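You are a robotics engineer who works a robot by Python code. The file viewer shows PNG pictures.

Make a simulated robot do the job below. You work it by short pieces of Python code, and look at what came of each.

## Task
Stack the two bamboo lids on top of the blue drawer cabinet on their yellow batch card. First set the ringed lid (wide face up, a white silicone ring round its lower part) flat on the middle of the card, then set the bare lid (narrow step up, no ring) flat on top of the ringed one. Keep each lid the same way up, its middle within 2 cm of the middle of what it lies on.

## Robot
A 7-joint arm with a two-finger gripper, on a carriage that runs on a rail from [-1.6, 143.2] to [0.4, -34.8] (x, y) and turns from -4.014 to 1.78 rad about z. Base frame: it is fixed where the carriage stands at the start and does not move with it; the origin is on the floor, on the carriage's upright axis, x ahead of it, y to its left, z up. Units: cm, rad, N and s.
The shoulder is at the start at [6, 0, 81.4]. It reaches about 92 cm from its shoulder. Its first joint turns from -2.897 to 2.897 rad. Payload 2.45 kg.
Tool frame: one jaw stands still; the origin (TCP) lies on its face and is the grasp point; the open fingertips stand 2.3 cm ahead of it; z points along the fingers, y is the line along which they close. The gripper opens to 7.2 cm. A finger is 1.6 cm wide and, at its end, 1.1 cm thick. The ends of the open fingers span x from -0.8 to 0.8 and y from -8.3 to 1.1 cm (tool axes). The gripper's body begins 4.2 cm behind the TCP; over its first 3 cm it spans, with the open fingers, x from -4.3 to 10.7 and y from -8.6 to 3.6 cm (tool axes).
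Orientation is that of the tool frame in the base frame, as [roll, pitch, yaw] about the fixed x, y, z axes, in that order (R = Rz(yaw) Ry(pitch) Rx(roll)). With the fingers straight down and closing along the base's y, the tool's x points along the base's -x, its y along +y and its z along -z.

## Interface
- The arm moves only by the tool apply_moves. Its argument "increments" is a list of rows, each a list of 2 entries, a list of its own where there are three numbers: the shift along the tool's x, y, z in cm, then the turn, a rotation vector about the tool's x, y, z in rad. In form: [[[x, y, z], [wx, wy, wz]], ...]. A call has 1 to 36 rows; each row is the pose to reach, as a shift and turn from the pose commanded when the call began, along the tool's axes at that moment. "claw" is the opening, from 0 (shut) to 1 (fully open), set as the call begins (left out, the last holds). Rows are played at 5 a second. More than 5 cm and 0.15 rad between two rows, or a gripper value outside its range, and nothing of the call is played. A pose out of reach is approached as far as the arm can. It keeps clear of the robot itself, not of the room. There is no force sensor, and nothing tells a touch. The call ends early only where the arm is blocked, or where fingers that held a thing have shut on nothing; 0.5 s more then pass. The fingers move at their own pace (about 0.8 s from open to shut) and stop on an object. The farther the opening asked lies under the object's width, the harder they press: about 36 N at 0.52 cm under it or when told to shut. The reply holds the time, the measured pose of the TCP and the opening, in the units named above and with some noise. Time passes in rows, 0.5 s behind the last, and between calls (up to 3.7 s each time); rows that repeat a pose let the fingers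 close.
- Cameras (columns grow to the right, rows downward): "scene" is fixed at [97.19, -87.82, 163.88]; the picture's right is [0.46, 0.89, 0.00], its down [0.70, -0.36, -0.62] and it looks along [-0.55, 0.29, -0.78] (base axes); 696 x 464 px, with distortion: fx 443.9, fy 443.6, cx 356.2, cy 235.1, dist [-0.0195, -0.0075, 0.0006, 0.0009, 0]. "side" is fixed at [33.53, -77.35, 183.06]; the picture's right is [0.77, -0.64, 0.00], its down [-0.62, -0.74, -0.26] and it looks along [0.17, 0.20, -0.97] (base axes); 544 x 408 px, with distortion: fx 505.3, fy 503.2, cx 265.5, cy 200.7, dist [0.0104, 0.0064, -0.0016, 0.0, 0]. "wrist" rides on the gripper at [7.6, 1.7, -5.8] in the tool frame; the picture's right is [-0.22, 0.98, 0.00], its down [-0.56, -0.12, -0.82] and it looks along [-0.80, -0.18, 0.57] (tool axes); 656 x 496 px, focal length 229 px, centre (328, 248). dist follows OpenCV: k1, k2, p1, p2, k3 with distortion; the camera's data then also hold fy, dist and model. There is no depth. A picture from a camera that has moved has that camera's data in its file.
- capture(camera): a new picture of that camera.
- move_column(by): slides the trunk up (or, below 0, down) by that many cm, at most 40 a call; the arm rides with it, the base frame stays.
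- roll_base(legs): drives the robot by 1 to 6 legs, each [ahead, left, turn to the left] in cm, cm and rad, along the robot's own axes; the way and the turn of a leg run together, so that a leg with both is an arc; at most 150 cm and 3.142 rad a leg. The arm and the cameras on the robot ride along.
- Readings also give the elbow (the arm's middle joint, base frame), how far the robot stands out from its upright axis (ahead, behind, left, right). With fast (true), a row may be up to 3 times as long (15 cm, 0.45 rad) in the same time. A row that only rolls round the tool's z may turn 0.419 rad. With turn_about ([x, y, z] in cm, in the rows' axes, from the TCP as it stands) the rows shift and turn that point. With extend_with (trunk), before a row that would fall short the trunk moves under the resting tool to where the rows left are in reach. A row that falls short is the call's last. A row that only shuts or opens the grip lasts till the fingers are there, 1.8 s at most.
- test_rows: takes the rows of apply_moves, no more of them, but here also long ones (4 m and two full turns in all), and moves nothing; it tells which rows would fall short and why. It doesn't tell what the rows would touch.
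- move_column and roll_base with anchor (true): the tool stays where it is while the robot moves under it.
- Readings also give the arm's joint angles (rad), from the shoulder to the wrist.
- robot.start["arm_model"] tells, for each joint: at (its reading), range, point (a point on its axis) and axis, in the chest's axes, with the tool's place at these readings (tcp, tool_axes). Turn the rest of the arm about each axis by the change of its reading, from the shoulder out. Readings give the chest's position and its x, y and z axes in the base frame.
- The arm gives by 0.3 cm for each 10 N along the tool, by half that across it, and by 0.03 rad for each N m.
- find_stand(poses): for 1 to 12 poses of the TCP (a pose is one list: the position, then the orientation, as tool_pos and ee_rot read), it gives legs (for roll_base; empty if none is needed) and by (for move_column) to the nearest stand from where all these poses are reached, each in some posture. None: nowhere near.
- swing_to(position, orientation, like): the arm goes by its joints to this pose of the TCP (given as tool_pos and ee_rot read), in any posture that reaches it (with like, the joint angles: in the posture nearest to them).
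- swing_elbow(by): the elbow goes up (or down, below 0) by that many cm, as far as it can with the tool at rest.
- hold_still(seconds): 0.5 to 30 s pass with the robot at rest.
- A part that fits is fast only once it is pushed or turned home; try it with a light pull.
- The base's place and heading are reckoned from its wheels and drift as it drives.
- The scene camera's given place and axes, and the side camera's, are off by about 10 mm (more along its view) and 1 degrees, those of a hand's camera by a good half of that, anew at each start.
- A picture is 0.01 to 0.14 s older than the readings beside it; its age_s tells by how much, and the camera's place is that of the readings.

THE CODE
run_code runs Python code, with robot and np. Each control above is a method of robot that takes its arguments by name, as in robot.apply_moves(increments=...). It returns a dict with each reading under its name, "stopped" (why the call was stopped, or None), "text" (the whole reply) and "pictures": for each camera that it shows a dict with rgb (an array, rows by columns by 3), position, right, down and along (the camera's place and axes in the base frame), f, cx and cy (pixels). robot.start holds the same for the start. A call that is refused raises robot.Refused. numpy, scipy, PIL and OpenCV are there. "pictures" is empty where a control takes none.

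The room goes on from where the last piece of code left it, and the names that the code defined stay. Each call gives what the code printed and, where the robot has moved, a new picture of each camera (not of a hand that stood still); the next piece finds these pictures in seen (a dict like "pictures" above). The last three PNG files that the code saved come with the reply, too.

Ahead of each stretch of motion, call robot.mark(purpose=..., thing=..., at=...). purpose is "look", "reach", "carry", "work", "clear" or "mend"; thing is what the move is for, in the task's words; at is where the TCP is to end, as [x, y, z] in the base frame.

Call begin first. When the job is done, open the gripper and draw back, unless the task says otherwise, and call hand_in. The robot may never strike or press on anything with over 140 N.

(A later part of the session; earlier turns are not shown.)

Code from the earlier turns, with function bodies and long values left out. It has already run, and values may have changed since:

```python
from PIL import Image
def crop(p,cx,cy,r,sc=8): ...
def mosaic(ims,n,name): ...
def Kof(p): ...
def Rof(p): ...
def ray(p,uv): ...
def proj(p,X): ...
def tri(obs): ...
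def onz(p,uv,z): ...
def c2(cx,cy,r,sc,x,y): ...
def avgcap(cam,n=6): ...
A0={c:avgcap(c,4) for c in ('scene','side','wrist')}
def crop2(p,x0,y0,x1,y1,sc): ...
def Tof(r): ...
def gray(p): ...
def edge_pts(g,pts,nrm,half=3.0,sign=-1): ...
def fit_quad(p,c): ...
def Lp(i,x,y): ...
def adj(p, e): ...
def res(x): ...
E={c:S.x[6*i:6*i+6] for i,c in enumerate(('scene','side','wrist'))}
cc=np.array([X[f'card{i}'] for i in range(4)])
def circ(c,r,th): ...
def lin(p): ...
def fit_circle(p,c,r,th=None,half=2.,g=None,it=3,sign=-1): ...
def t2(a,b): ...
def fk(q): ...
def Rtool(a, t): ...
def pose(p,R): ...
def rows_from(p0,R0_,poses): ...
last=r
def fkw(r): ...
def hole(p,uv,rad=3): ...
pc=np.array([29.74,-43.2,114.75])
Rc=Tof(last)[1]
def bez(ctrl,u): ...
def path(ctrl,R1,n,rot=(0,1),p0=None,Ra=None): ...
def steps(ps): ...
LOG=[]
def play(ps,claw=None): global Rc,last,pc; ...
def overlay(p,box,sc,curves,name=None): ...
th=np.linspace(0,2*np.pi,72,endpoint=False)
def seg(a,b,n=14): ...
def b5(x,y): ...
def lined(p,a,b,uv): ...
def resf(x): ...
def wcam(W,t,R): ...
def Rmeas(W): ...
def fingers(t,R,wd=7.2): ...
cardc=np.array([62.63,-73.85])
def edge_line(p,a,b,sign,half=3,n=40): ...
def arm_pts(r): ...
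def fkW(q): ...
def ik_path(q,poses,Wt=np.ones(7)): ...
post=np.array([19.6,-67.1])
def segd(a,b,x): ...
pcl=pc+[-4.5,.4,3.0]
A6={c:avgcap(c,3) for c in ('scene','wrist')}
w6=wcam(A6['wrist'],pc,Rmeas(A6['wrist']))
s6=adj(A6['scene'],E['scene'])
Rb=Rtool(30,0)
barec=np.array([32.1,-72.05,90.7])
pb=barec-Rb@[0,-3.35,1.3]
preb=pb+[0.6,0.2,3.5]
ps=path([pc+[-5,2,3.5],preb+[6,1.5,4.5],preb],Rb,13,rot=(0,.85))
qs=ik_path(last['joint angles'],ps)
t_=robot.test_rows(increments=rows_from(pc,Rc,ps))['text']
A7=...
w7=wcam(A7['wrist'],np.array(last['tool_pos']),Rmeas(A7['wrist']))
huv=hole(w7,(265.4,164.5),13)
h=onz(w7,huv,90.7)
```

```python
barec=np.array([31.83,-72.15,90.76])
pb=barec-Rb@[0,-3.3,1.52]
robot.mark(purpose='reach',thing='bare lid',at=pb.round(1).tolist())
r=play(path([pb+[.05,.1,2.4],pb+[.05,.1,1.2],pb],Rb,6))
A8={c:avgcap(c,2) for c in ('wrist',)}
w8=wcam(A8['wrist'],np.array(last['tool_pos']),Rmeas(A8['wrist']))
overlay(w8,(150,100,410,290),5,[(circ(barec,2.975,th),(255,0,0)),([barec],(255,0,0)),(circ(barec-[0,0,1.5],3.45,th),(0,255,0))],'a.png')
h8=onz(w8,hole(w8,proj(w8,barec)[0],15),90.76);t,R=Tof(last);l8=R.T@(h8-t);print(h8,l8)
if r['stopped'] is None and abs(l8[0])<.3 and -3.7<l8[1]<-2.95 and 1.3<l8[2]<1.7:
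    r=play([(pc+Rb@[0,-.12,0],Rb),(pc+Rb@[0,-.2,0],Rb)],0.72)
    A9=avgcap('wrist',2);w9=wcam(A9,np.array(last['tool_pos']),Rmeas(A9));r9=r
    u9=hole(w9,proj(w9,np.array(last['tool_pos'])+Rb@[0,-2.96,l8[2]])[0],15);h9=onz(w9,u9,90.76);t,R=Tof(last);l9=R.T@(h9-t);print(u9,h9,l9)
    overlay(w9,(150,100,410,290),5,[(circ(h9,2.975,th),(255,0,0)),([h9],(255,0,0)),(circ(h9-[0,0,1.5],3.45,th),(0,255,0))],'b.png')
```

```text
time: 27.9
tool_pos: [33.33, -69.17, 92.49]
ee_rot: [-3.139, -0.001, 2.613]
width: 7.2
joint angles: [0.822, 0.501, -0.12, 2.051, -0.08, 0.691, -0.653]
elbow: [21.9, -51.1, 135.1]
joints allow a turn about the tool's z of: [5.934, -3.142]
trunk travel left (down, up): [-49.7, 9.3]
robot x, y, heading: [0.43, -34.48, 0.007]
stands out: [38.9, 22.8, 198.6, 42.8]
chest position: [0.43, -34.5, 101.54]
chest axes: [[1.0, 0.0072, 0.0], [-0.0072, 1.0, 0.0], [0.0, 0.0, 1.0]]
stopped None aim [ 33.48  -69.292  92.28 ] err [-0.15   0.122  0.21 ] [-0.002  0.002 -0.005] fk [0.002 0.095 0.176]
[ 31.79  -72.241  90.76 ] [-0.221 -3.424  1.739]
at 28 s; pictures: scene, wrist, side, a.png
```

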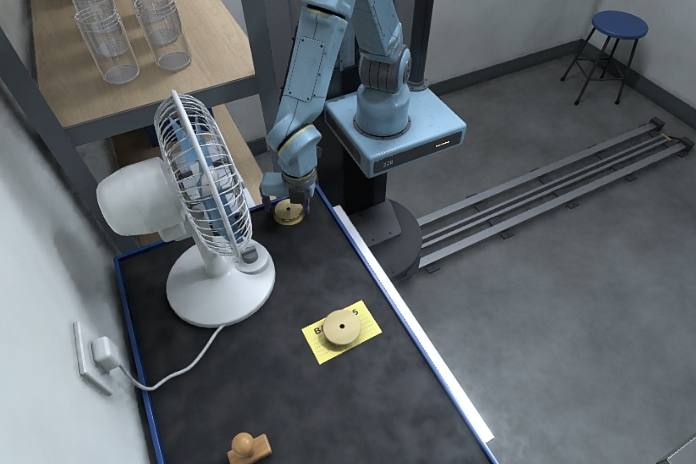

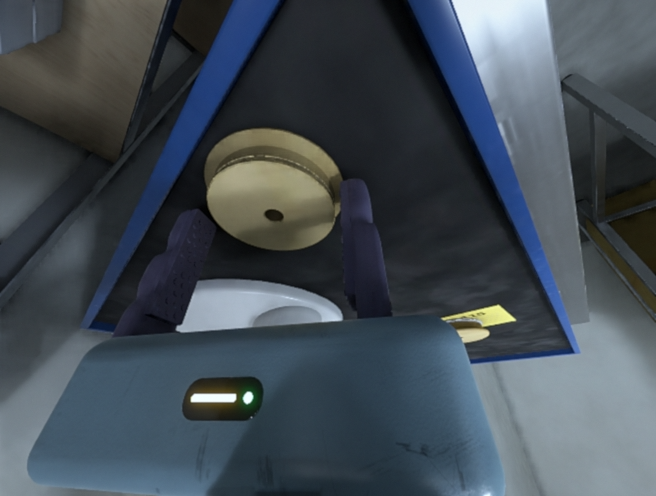

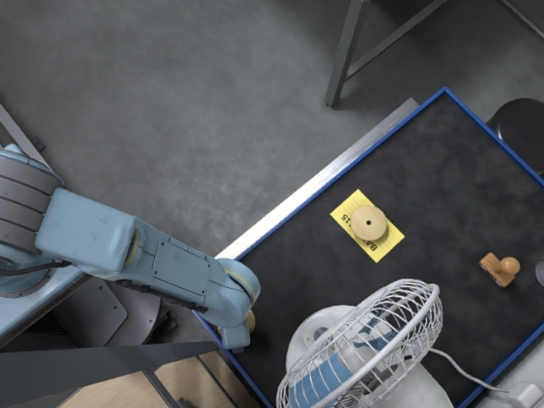

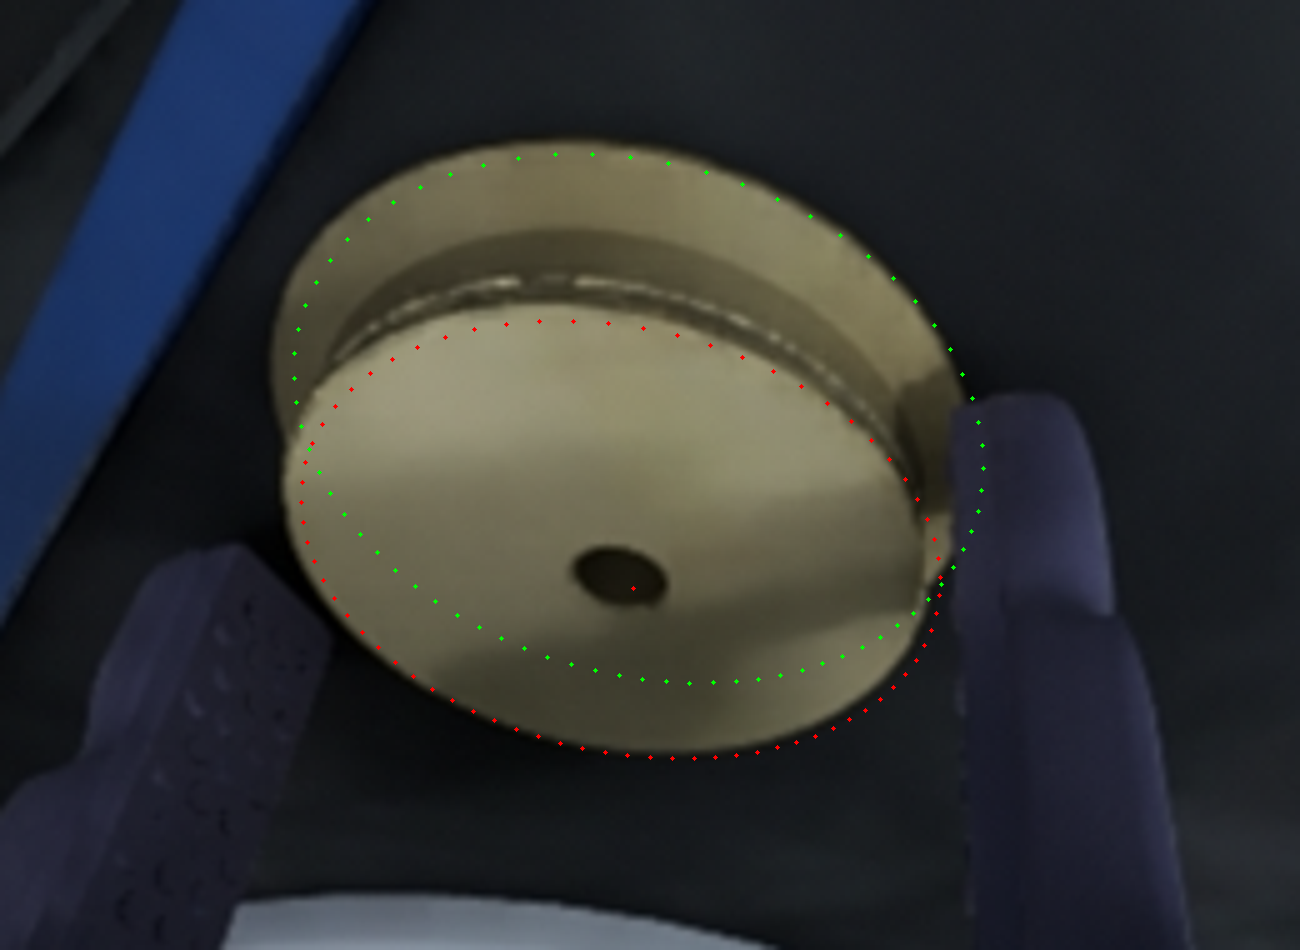

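```python
W=seen['wrist'];print(W['position'],A8['wrist']['position'],R.T@(A8['wrist']['position']-t),R.T@(W['position']-t))
W=avgcap('wrist',3);w8=wcam(W,t,Rmeas(W))
huv=hole(w8,(273.5,214.5),15);print(huv)
for z in (90.6,90.7,90.8,90.9):
    h=onz(w8,huv,z)
    o=fit_circle(w8,h-[0,0,.05],2.98,half=1.5)
    o2=fit_circle(w8,h-[0,0,1.5],3.45,th=np.linspace(1.5,3.7,50),half=3)
    print(z,R.T@(h-t),R.T@(o[0]-t),round(2*o[1],3),round(o[2],3),R.T@(o2[0]-t),round(2*o2[1],3),round(o2[2],3))
h=onz(w8,huv,90.8)
for z in (89.5,89.7,89.9,90.1): print('shoulder',z,np.linalg.norm((onz(w8,(150+565/5-.5,100+229/5-.5),z)-h)[:2]))
```

```text
[ 27.65 -63.99  98.06] [ 27.65 -63.99  98.06] [ 7.523  1.594 -5.567] [ 7.523  1.594 -5.567]
[274.363 217.52 ]
90.6 [-0.383 -3.518  1.899] [-0.263 -3.533  1.949] 6.116 0.022 [-0.307 -3.516  3.399] 7.18 0.006
90.7 [-0.283 -3.46   1.799] [-0.166 -3.472  1.849] 6.04 0.02 [-0.228 -3.467  3.299] 7.107 0.006
90.8 [-0.183 -3.401  1.699] [-0.069 -3.413  1.749] 5.961 0.02 [-0.145 -3.418  3.199] 7.029 0.006
90.9 [-0.084 -3.343  1.599] [ 0.029 -3.356  1.649] 5.882 0.02 [-0.062 -3.369  3.099] 6.952 0.006
shoulder 89.5 2.946393402919603
shoulder 89.7 3.0661347563275
shoulder 89.9 3.187186810650059
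shoulder 90.1 3.3094057398322514
at 28 s; pictures: none, as the robot has not moved
```

```python
r=play([(pc+Rb@[0,-.25,.1],Rb),(pc+Rb@[0,-.3,.1],Rb)],0.72)
A9=avgcap('wrist',3);t,R=Tof(last);w9=wcam(A9,t,Rmeas(A9));r9=r;p9=pc.copy()
c9=t+R@[0,-2.96,1.5]
for dz in (-.1,0,.1,.2):
    o=fit_circle(w9,c9+[0,0,dz],2.98,th=np.linspace(1.9,6.4,60),half=3);print(R.T@(o[0]-t),2*o[1],o[2])
overlay(w9,(150,100,410,290),5,[(circ(c9,2.975,th),(255,0,0)),([c9],(255,0,0)),(circ(c9-[0,0,1.5],3.45,th),(0,255,0))],'b.png')
```

```text
time: 28.9
tool_pos: [33.25, -69.35, 92.39]
ee_rot: [3.141, -0.001, 2.613]
width: 5.93
joint angles: [0.833, 0.503, -0.119, 2.044, -0.079, 0.696, -0.661]
elbow: [21.31, -51.63, 135.24]
joints allow a turn about the tool's z of: [5.934, -3.142]
trunk travel left (down, up): [-49.7, 9.3]
robot x, y, heading: [0.43, -34.48, 0.007]
stands out: [38.7, 22.8, 198.6, 43.1]
chest position: [0.42, -34.48, 101.54]
chest axes: [[1.0, 0.0072, 0.0], [-0.0072, 1.0, -0.0002], [0.0, 0.0002, 1.0]]
stopped None aim [ 33.33  -69.552  92.18 ] err [-0.08   0.202  0.21 ] [ 0.001  0.001 -0.005] fk [-0.055 -0.039  0.342]
[ 0.074 -2.922  1.6  ] 5.842557214357414 0.013488810972859344
[ 0.172 -2.869  1.5  ] 5.763634473460429 0.013312146026223335
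[ 0.269 -2.817  1.4  ] 5.684734426849443 0.013097670764557286
[ 0.312 -2.699  1.3  ] 5.723224935729343 0.1239811866196176
at 29 s; pictures: scene, wrist, side, b.png
```

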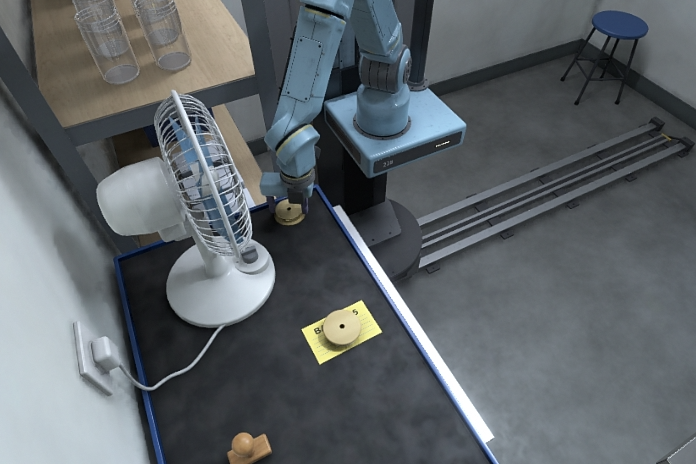

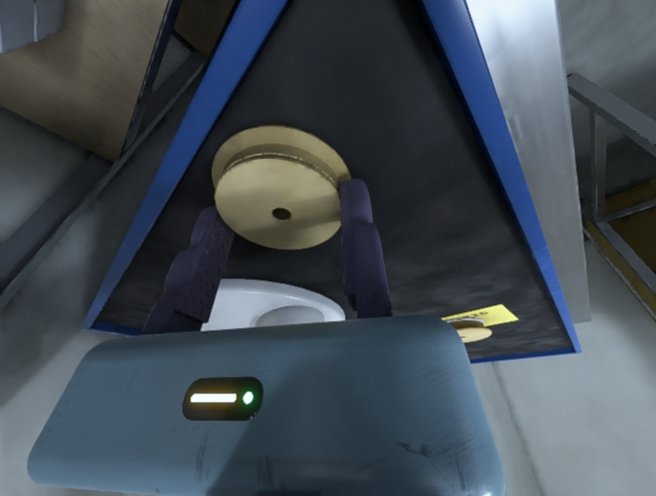

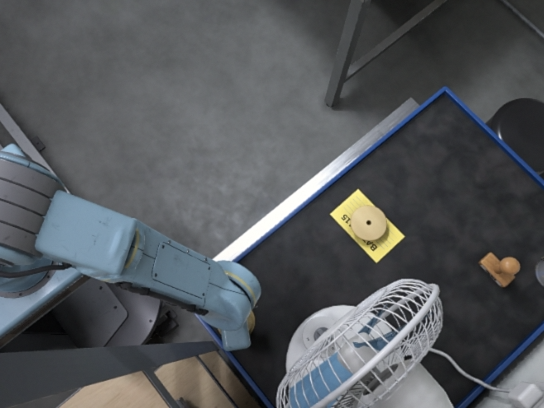

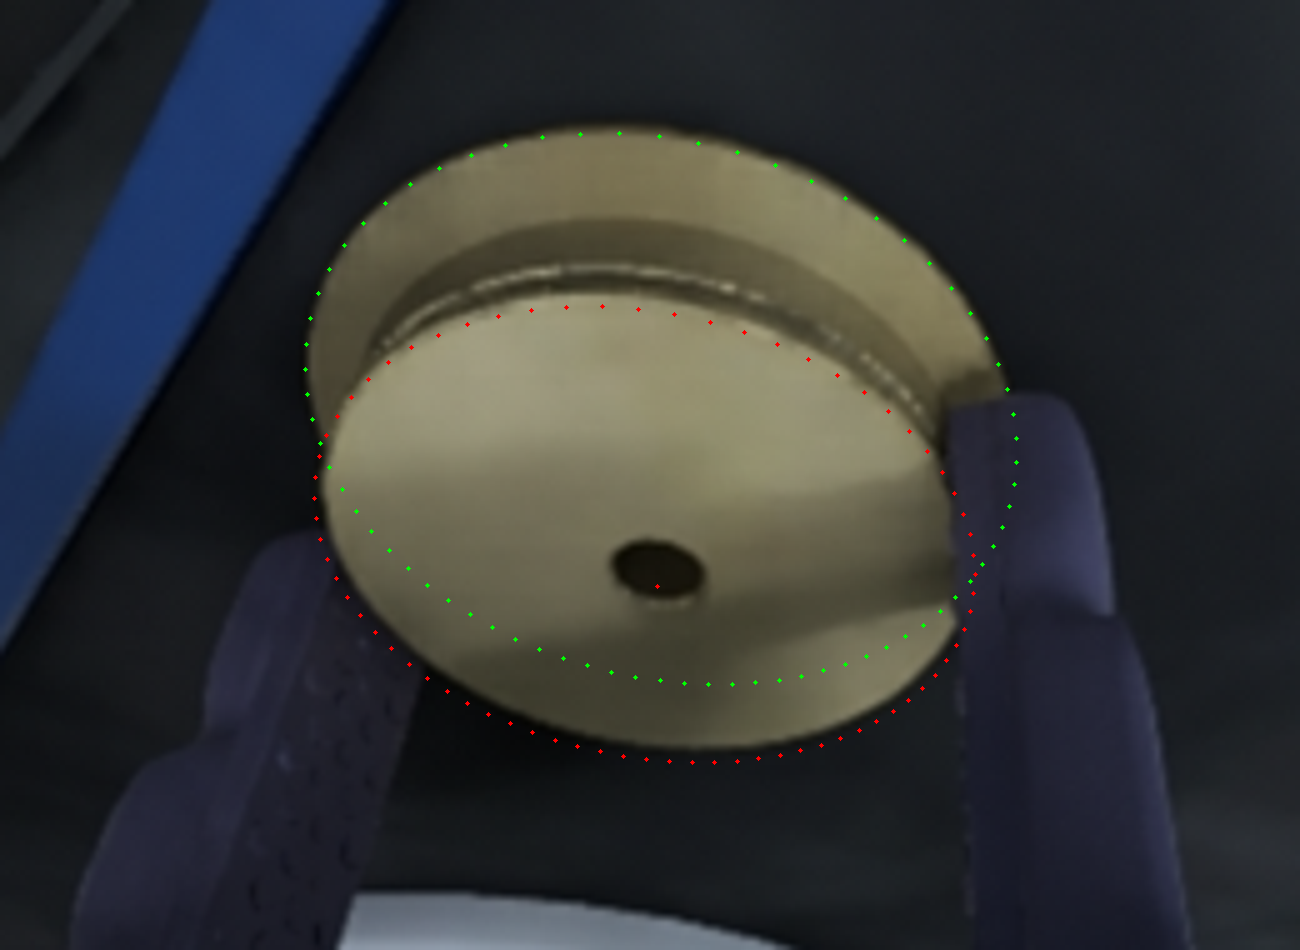

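```python
r6=[x[2] for x in LOG if abs(x[2]['time']-23.3)<.05][0]
w6=wcam(A6['wrist'],np.array(r6['tool_pos']),Rmeas(A6['wrist']))
rc=onz(w6,(100+785/4-.5,50+603/4-.5),90.72);print(rc)
tgt=np.array([62.66,-73.82])
pp2=np.array([*tgt,93.98])-Rb@[0,-2.96,0]
robot.mark(purpose='carry',thing='bare lid',at=pp2.round(1).tolist())
ps=path([pc+[0,0,5],pc+[1,.5,7],(pc+pp2)/2+[0,3.5,6],pp2+[-1,.5,6],pp2+[0,0,6],pp2+[0,0,3.5],pp2],Rb,19)
print(steps(ps));print(np.array([p for p,_ in ps]))
t_=robot.test_rows(increments=rows_from(pc,Rc,ps))['text'];print(t_)
if 'every row is in reach' in t_ and np.linalg.norm(rc[:2]-tgt)<.5:
    r=play(ps)
    A10={c:avgcap(c,3) for c in ('scene','side','wrist')};t,R=Tof(last)
    w10=wcam(A10['wrist'],t,Rmeas(A10['wrist']))
    c10=t+R@[0,-2.96,1.65]
    q=dict(w10);q['rgb']=255*(q['rgb']/255)**.75
    overlay(q,(150,80,410,270),5,[([c10],(255,0,0)),(circ([*tgt,90.55],3.45,th),(0,255,0))],'a.png')
    mosaic([crop2(A10['scene'],290,270,400,380,7),crop2(A10['side'],310,170,420,280,7)],2,'b.png')
```

```text
[ 62.528 -73.811  90.72 ]
(np.float64(2.9878255824714817), 0.0)
[[ 33.332 -69.551  92.484]
 [ 33.375 -69.537  93.349]
 [ 33.682 -69.469  94.672]
 [ 34.759 -69.31   96.075]
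 [ 36.641 -69.133  97.101]
 [ 38.993 -69.006  97.796]
 [ 41.635 -68.952  98.291]
 [ 44.467 -68.975  98.654]
 [ 47.408 -69.077  98.921]
 [ 50.385 -69.257  99.108]
 [ 53.326 -69.508  99.218]
 [ 56.164 -69.824  99.239]
 [ 58.826 -70.192  99.138]
 [ 61.228 -70.597  98.825]
 [ 63.174 -71.     98.027]
 [ 64.022 -71.218  96.508]
 [ 64.133 -71.254  95.151]
 [ 64.14  -71.257  94.284]
 [ 64.14  -71.257  93.98 ]]
every row is in reach
time: 33.0
tool_pos: [63.89, -71.05, 94.2]
ee_rot: [3.14, 0.001, 2.613]
width: 5.93
joint angles: [0.531, 1.014, -0.113, 0.906, -0.314, 1.454, -0.51]
elbow: [37.68, -53.0, 119.63]
joints allow a turn about the tool's z of: [4.712, -2.793]
trunk travel left (down, up): [-49.7, 9.3]
robot x, y, heading: [0.43, -34.48, 0.007]
stands out: [69.5, 22.8, 198.6, 45.0]
chest position: [0.41, -34.48, 101.55]
chest axes: [[1.0, 0.0073, 0.0001], [-0.0073, 1.0, -0.0002], [-0.0001, 0.0002, 1.0]]
stopped None aim [ 64.14  -71.257  93.98 ] err [-0.25   0.207  0.22 ] [ 0.001 -0.002 -0.005] fk [-0.197  0.149  0.28 ]
at 33 s; pictures: scene, wrist, side, a.png, b.png
```

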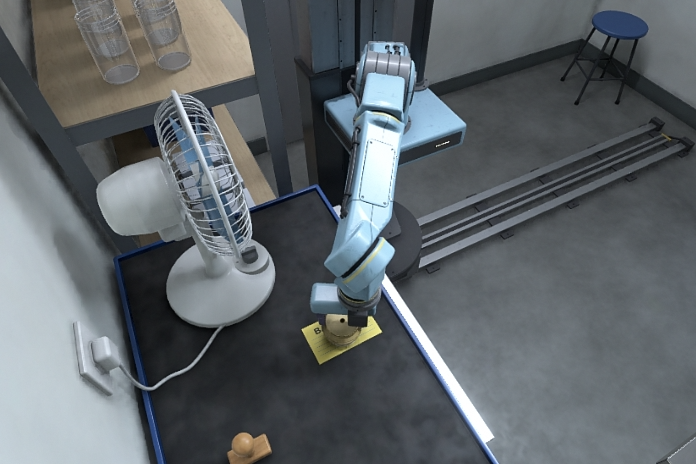

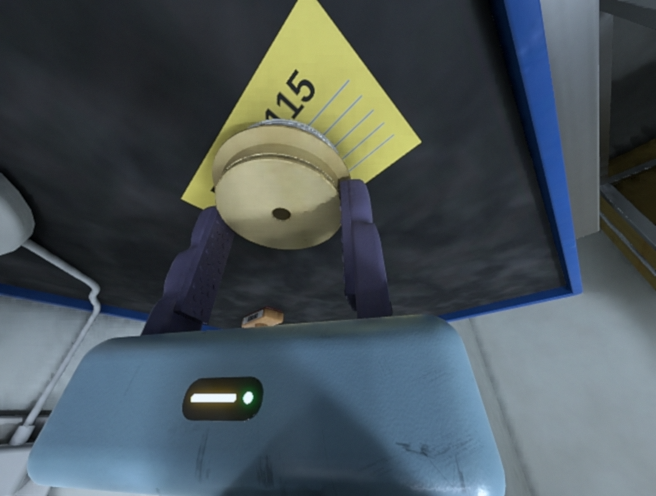

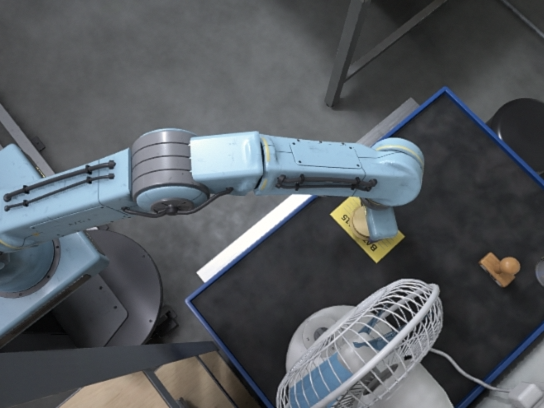

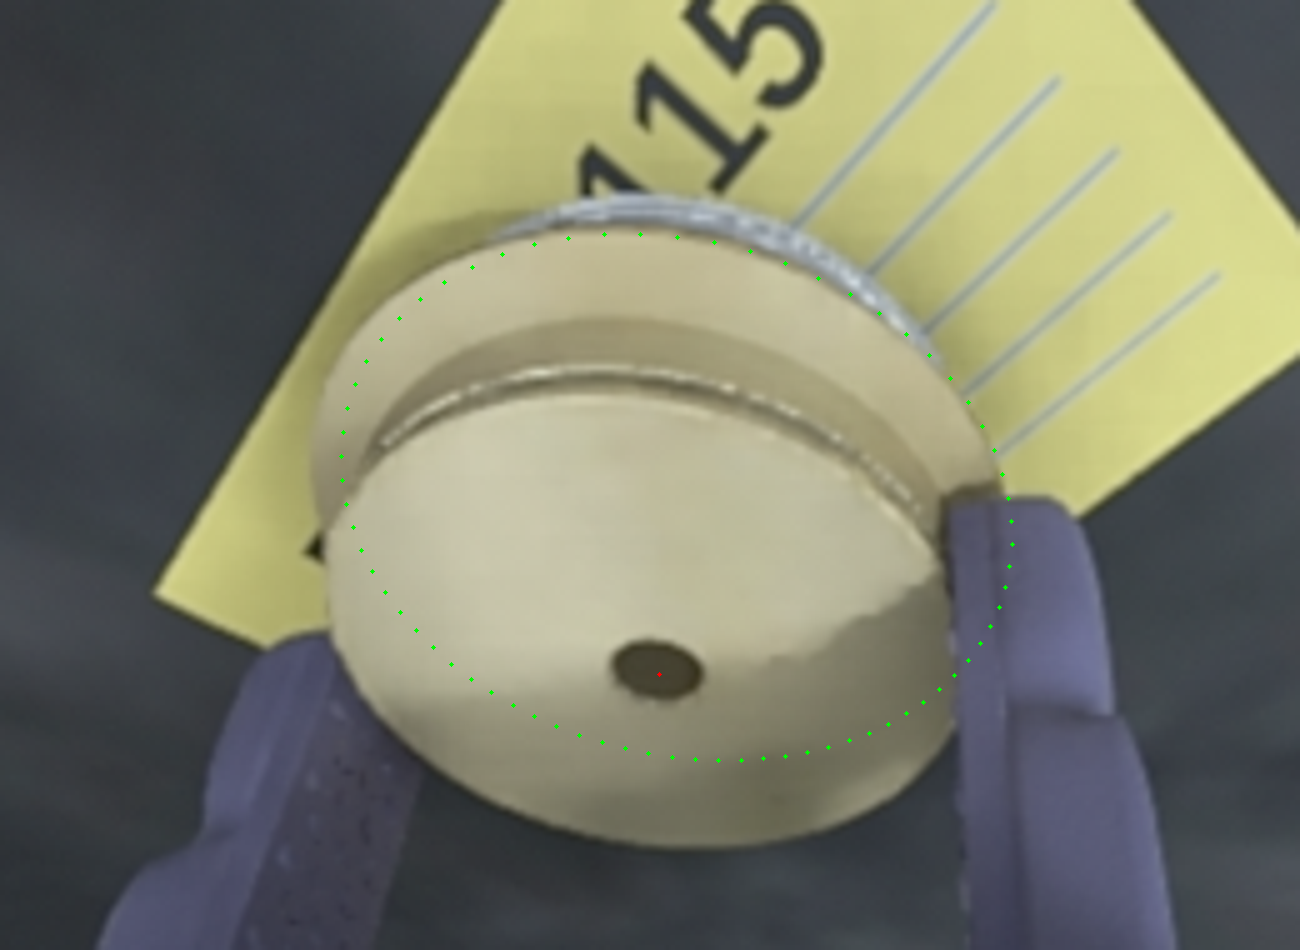

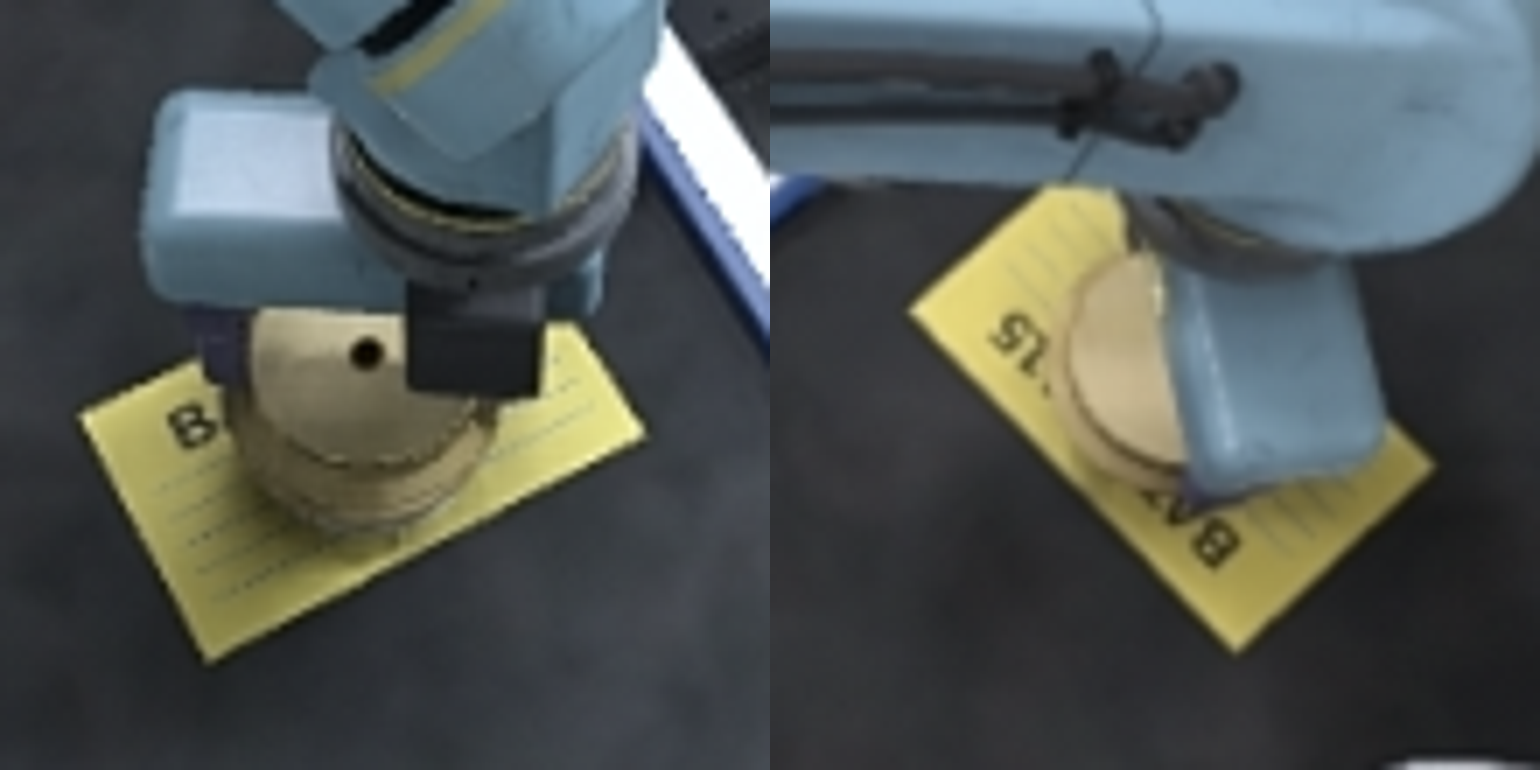

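```python
g=gray(w10)
def fitline(a,b,inside):
    a=np.array(a,float);b=np.array(b,float);d=(b-a)/np.linalg.norm(b-a);n=np.array([d[1],-d[0]])
    if n@(a-inside)<0:n=-n
    return edge_pts(g,np.linspace(a,b,25),[n]*25,4)[:,:2]
ins=np.array([300,130.])
Ls=[fitline((185,190),(293,8),ins),fitline((324,8),(416,135),ins),fitline((415,147),(372,178),ins),fitline((185,201),(198,207),ins)]
def ln(e): mu=e.mean(0);n=np.linalg.svd(e-mu)[2][1];return np.r_[n,-n@mu]
cs=[np.cross(ln(Ls[i-1]),ln(Ls[i])) for i in range(4)];cs=[c[:2]/c[2] for c in cs];print(cs)
for z in (88.9,89.0,89.1,89.2,89.3):
    a,b,c=[onz(w10,u,z) for u in cs[:3]];print(z,np.linalg.norm(a-b).round(2),np.linalg.norm(c-b).round(2),(a+c)/2)
print('lid',c10)
s10=adj(A10['scene'],E['scene']);u=hole(s10,(342,320),4)
for z in (92.5,92.6,92.7,92.8): print(onz(s10,u,z))
print(A9['position'],A10['wrist']['position'])
# lid height from the card and lid in one earlier wrist picture
for z in (88.9,89.0,89.1,89.2):
    a,b,d=[onz(w6,(100+x/4-.5,50+y/4-.5),z) for x,y in ((1128,264),(1139,531),(292,491))];print(z,np.linalg.norm(a-b).round(2),np.linalg.norm(a-d).round(2),(b+d)/2)
```

```text
[array([180.112, 198.552]), array([305.901, -14.703]), array([421.372, 141.581]), array([279.995, 245.326])]
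88.9 12.79 7.61 [ 62.598 -74.088  88.9  ]
89.0 12.68 7.54 [ 62.557 -74.019  89.   ]
89.1 12.56 7.47 [ 62.516 -73.951  89.1  ]
89.2 12.45 7.4 [ 62.476 -73.883  89.2  ]
89.3 12.33 7.34 [ 62.435 -73.815  89.3  ]
lid [ 62.4   -73.605  92.545]
[ 62.358 -73.214  92.5  ]
[ 62.406 -73.235  92.6  ]
[ 62.453 -73.255  92.7  ]
[ 62.501 -73.276  92.8  ]
[ 27.51 -64.23  98.09] [ 58.26 -66.    99.94]
88.9 7.66 12.87 [ 62.715 -74.039  88.9  ]
89.0 7.56 12.72 [ 62.537 -73.978  89.   ]
89.1 7.47 12.56 [ 62.359 -73.918  89.1  ]
89.2 7.38 12.4 [ 62.181 -73.857  89.2  ]
at 33 s; pictures: none, as the robot has not moved
```

```python
pf=pc+[.1,-.18,-.24]
robot.mark(purpose='carry',thing='bare lid',at=pf.round(1).tolist())
r=play([(pc+[.1,-.18,-.12],Rb),(pf,Rb)])
pe=pc+[-7,7,12]
robot.mark(purpose='clear',thing='bare lid',at=pe.round(1).tolist())
o=pc+Rb@[0,.45,0]
ps=[(pc,Rb),(pc+Rb@[0,.15,0],Rb),(o,Rb)]+path([o+[0,0,4],o+[-1,1,7],pe],Rb,8,p0=o)
print(steps(ps))
r=play(ps,1.0)
A11={c:avgcap(c,3) for c in ('scene','side','wrist')};t,R=Tof(last)
w11=wcam(A11['wrist'],t,Rmeas(A11['wrist']));u=proj(w11,[*tgt,91])[0].astype(int)
mosaic([crop2(A11['scene'],295,280,390,375,6),crop2(A11['side'],320,178,415,273,6),crop2(A11['wrist'],int(u[0])-95,max(0,int(u[1])-95),int(u[0])+95,max(0,int(u[1])-95)+190,3)],3,'b.png')
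```

```text
time: 33.4
tool_pos: [64.05, -71.27, 94.1]
ee_rot: [-3.138, 0.001, 2.612]
width: 5.93
joint angles: [0.531, 1.025, -0.119, 0.883, -0.321, 1.468, -0.513]
elbow: [37.91, -53.0, 119.24]
joints allow a turn about the tool's z of: [4.712, -2.793]
trunk travel left (down, up): [-49.7, 9.3]
robot x, y, heading: [0.43, -34.48, 0.007]
stands out: [69.8, 22.8, 198.6, 45.2]
chest position: [0.4, -34.48, 101.55]
chest axes: [[1.0, 0.0072, 0.0003], [-0.0072, 1.0, -0.0003], [-0.0003, 0.0003, 1.0]]
stopped None aim [ 64.24  -71.437  93.74 ] err [-0.19   0.167  0.36 ] [-0.004  0.001 -0.006] fk [-0.17  -0.019  0.53 ]
(np.float64(2.995781075877395), 0.0)
time: 36.4
tool_pos: [57.34, -64.46, 105.75]
ee_rot: [-3.138, 0.001, 2.612]
width: 7.22
joint angles: [0.463, 0.646, -0.136, 1.286, -0.33, 1.438, -0.476]
elbow: [30.67, -47.11, 131.21]
joints allow a turn about the tool's z of: [5.061, -2.793]
trunk travel left (down, up): [-49.7, 9.3]
robot x, y, heading: [0.43, -34.48, 0.007]
stands out: [63.1, 22.8, 198.6, 38.3]
chest position: [0.43, -34.51, 101.54]
chest axes: [[1.0, 0.0072, -0.0001], [-0.0072, 1.0, 0.0001], [0.0001, -0.0001, 1.0]]
stopped None aim [ 57.24  -64.437 105.74 ] err [ 0.1   -0.023  0.01 ] [-0.004  0.001 -0.006] fk [ 0.058 -0.158  0.056]
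at 36 s; pictures: scene, wrist, side, b.png
```

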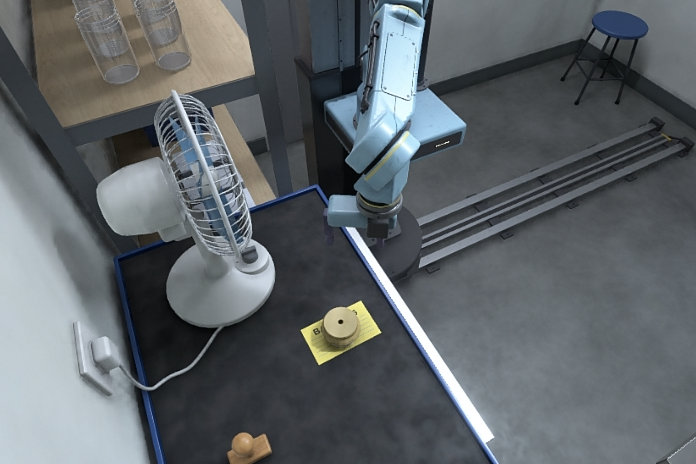

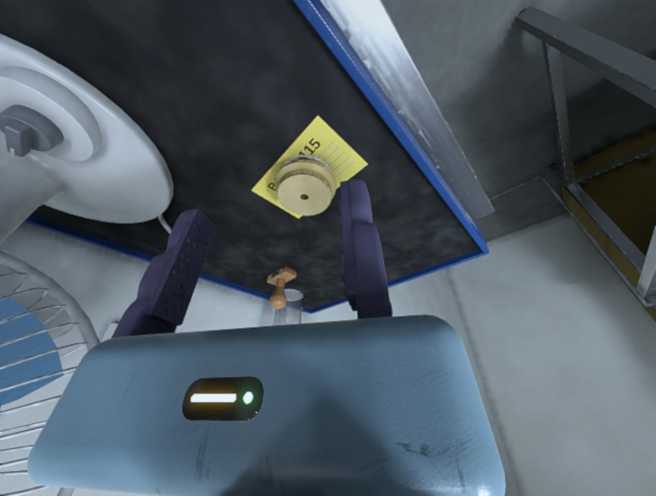

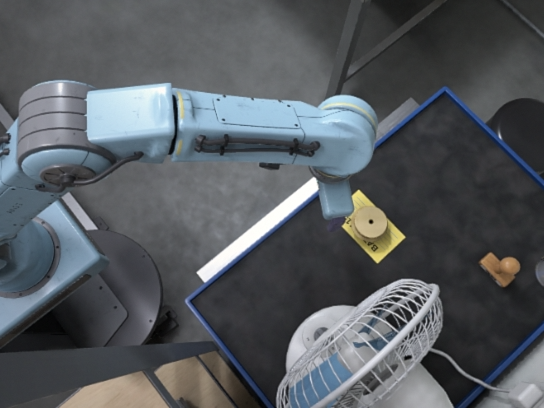

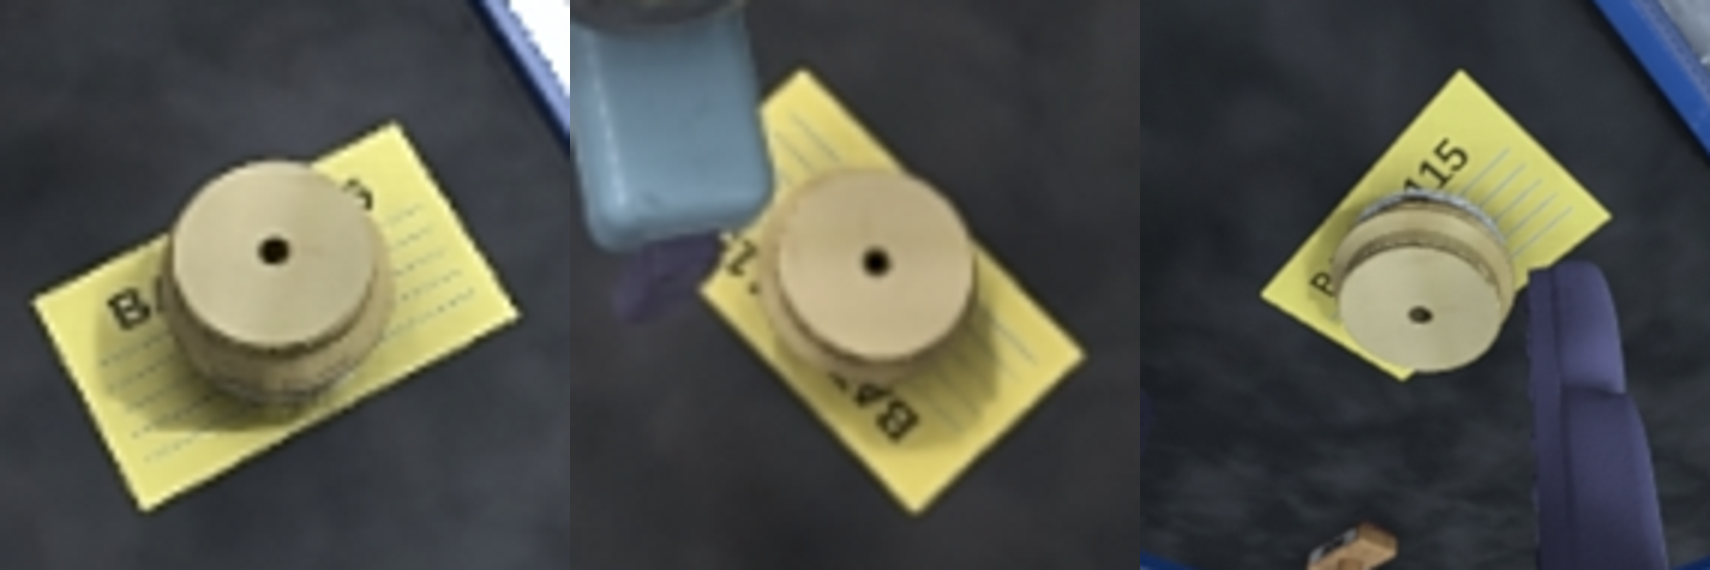

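```python
s=adj(A11['scene'],E['scene']);d=adj(A11['side'],E['side'])
top=tri([(s,hole(s,(340.3,321.3),4)),(d,hole(d,(370.5,221),4))]);print('top hole',top)
cs=np.array([onz(s,(295+x/6-.5,280+y/6-.5),89.17) for x,y in ((396,120),(522,317),(143,515),(30,300))]);print('card',cs.mean(0),'moved',cs.mean(0)-cc.mean(0))
tp=onz(w11,hole(w11,(304,197),6),92.4);print(tp)
i1=overlay(w11,(245,105,375,230),7,[(circ(tp,2.96,th),(255,0,0)),(circ(tp-[0,0,3.0],3.17,th),(0,0,255))])
df=[Image.fromarray(np.clip(np.abs(A11[c]['rgb']-A0[c]['rgb'])*3,0,255).astype(np.uint8)) for c in ('scene','side')]
i1.save('a.png');mosaic(df,2,'b.png')
```

```text
top hole (array([ 62.484, -73.595,  92.622]), [0.0, 0.0])
card [ 62.58 -73.68  89.17] moved [ 0.054 -0.242 -0.002]
[ 62.648 -74.024  92.4  ]
at 36 s; pictures: a.png, b.png
```

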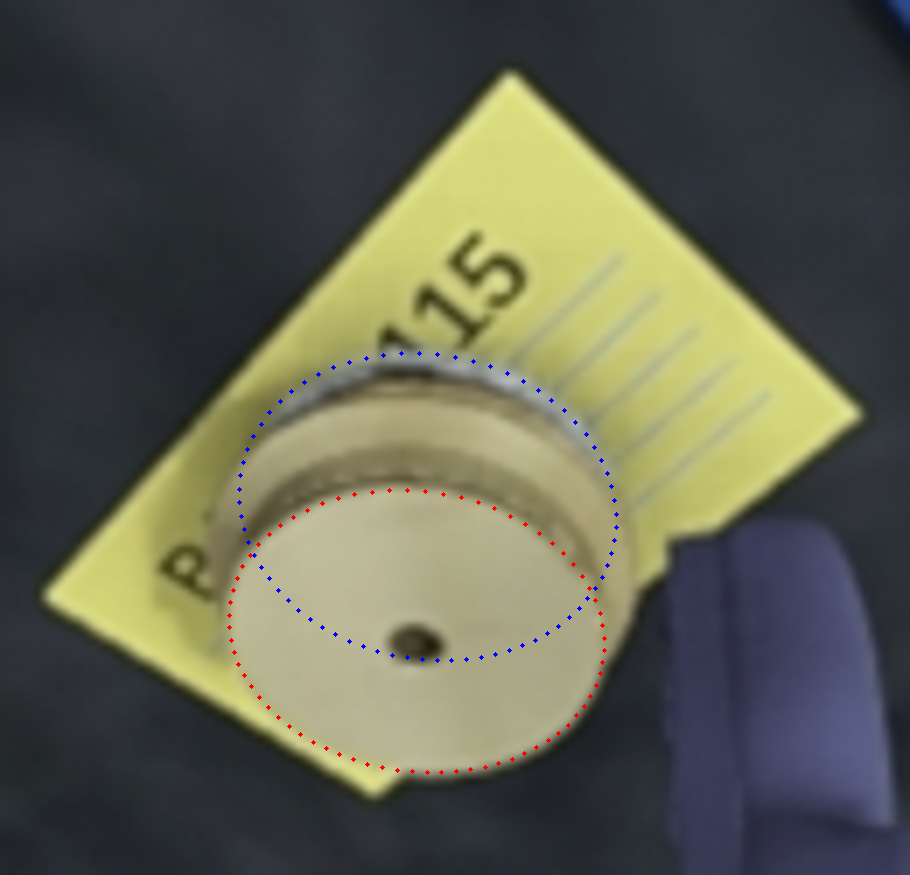

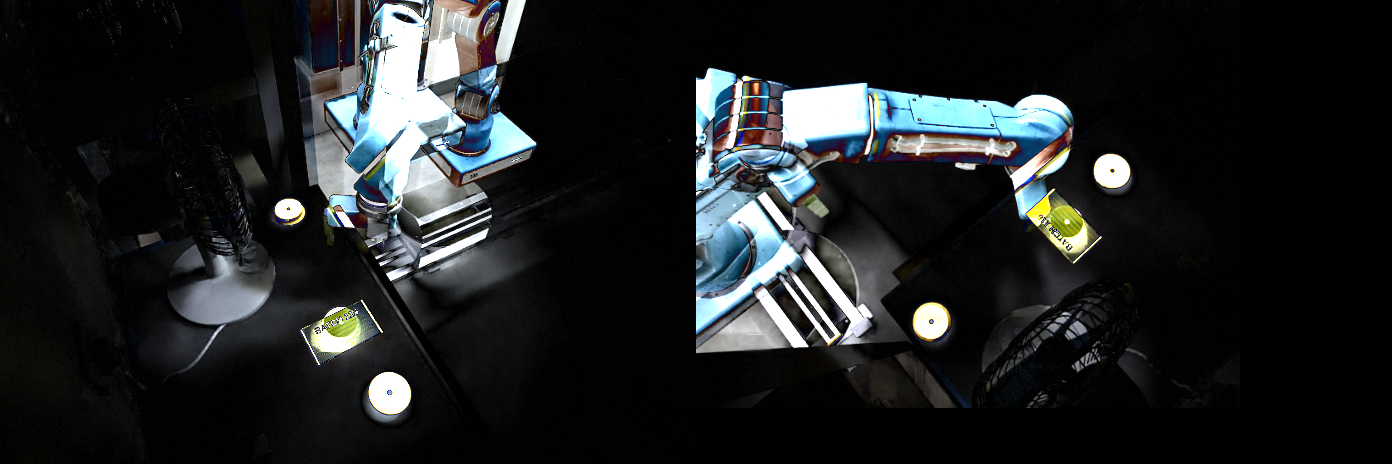

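Request:
hand_in()

```text
Handed in.
```

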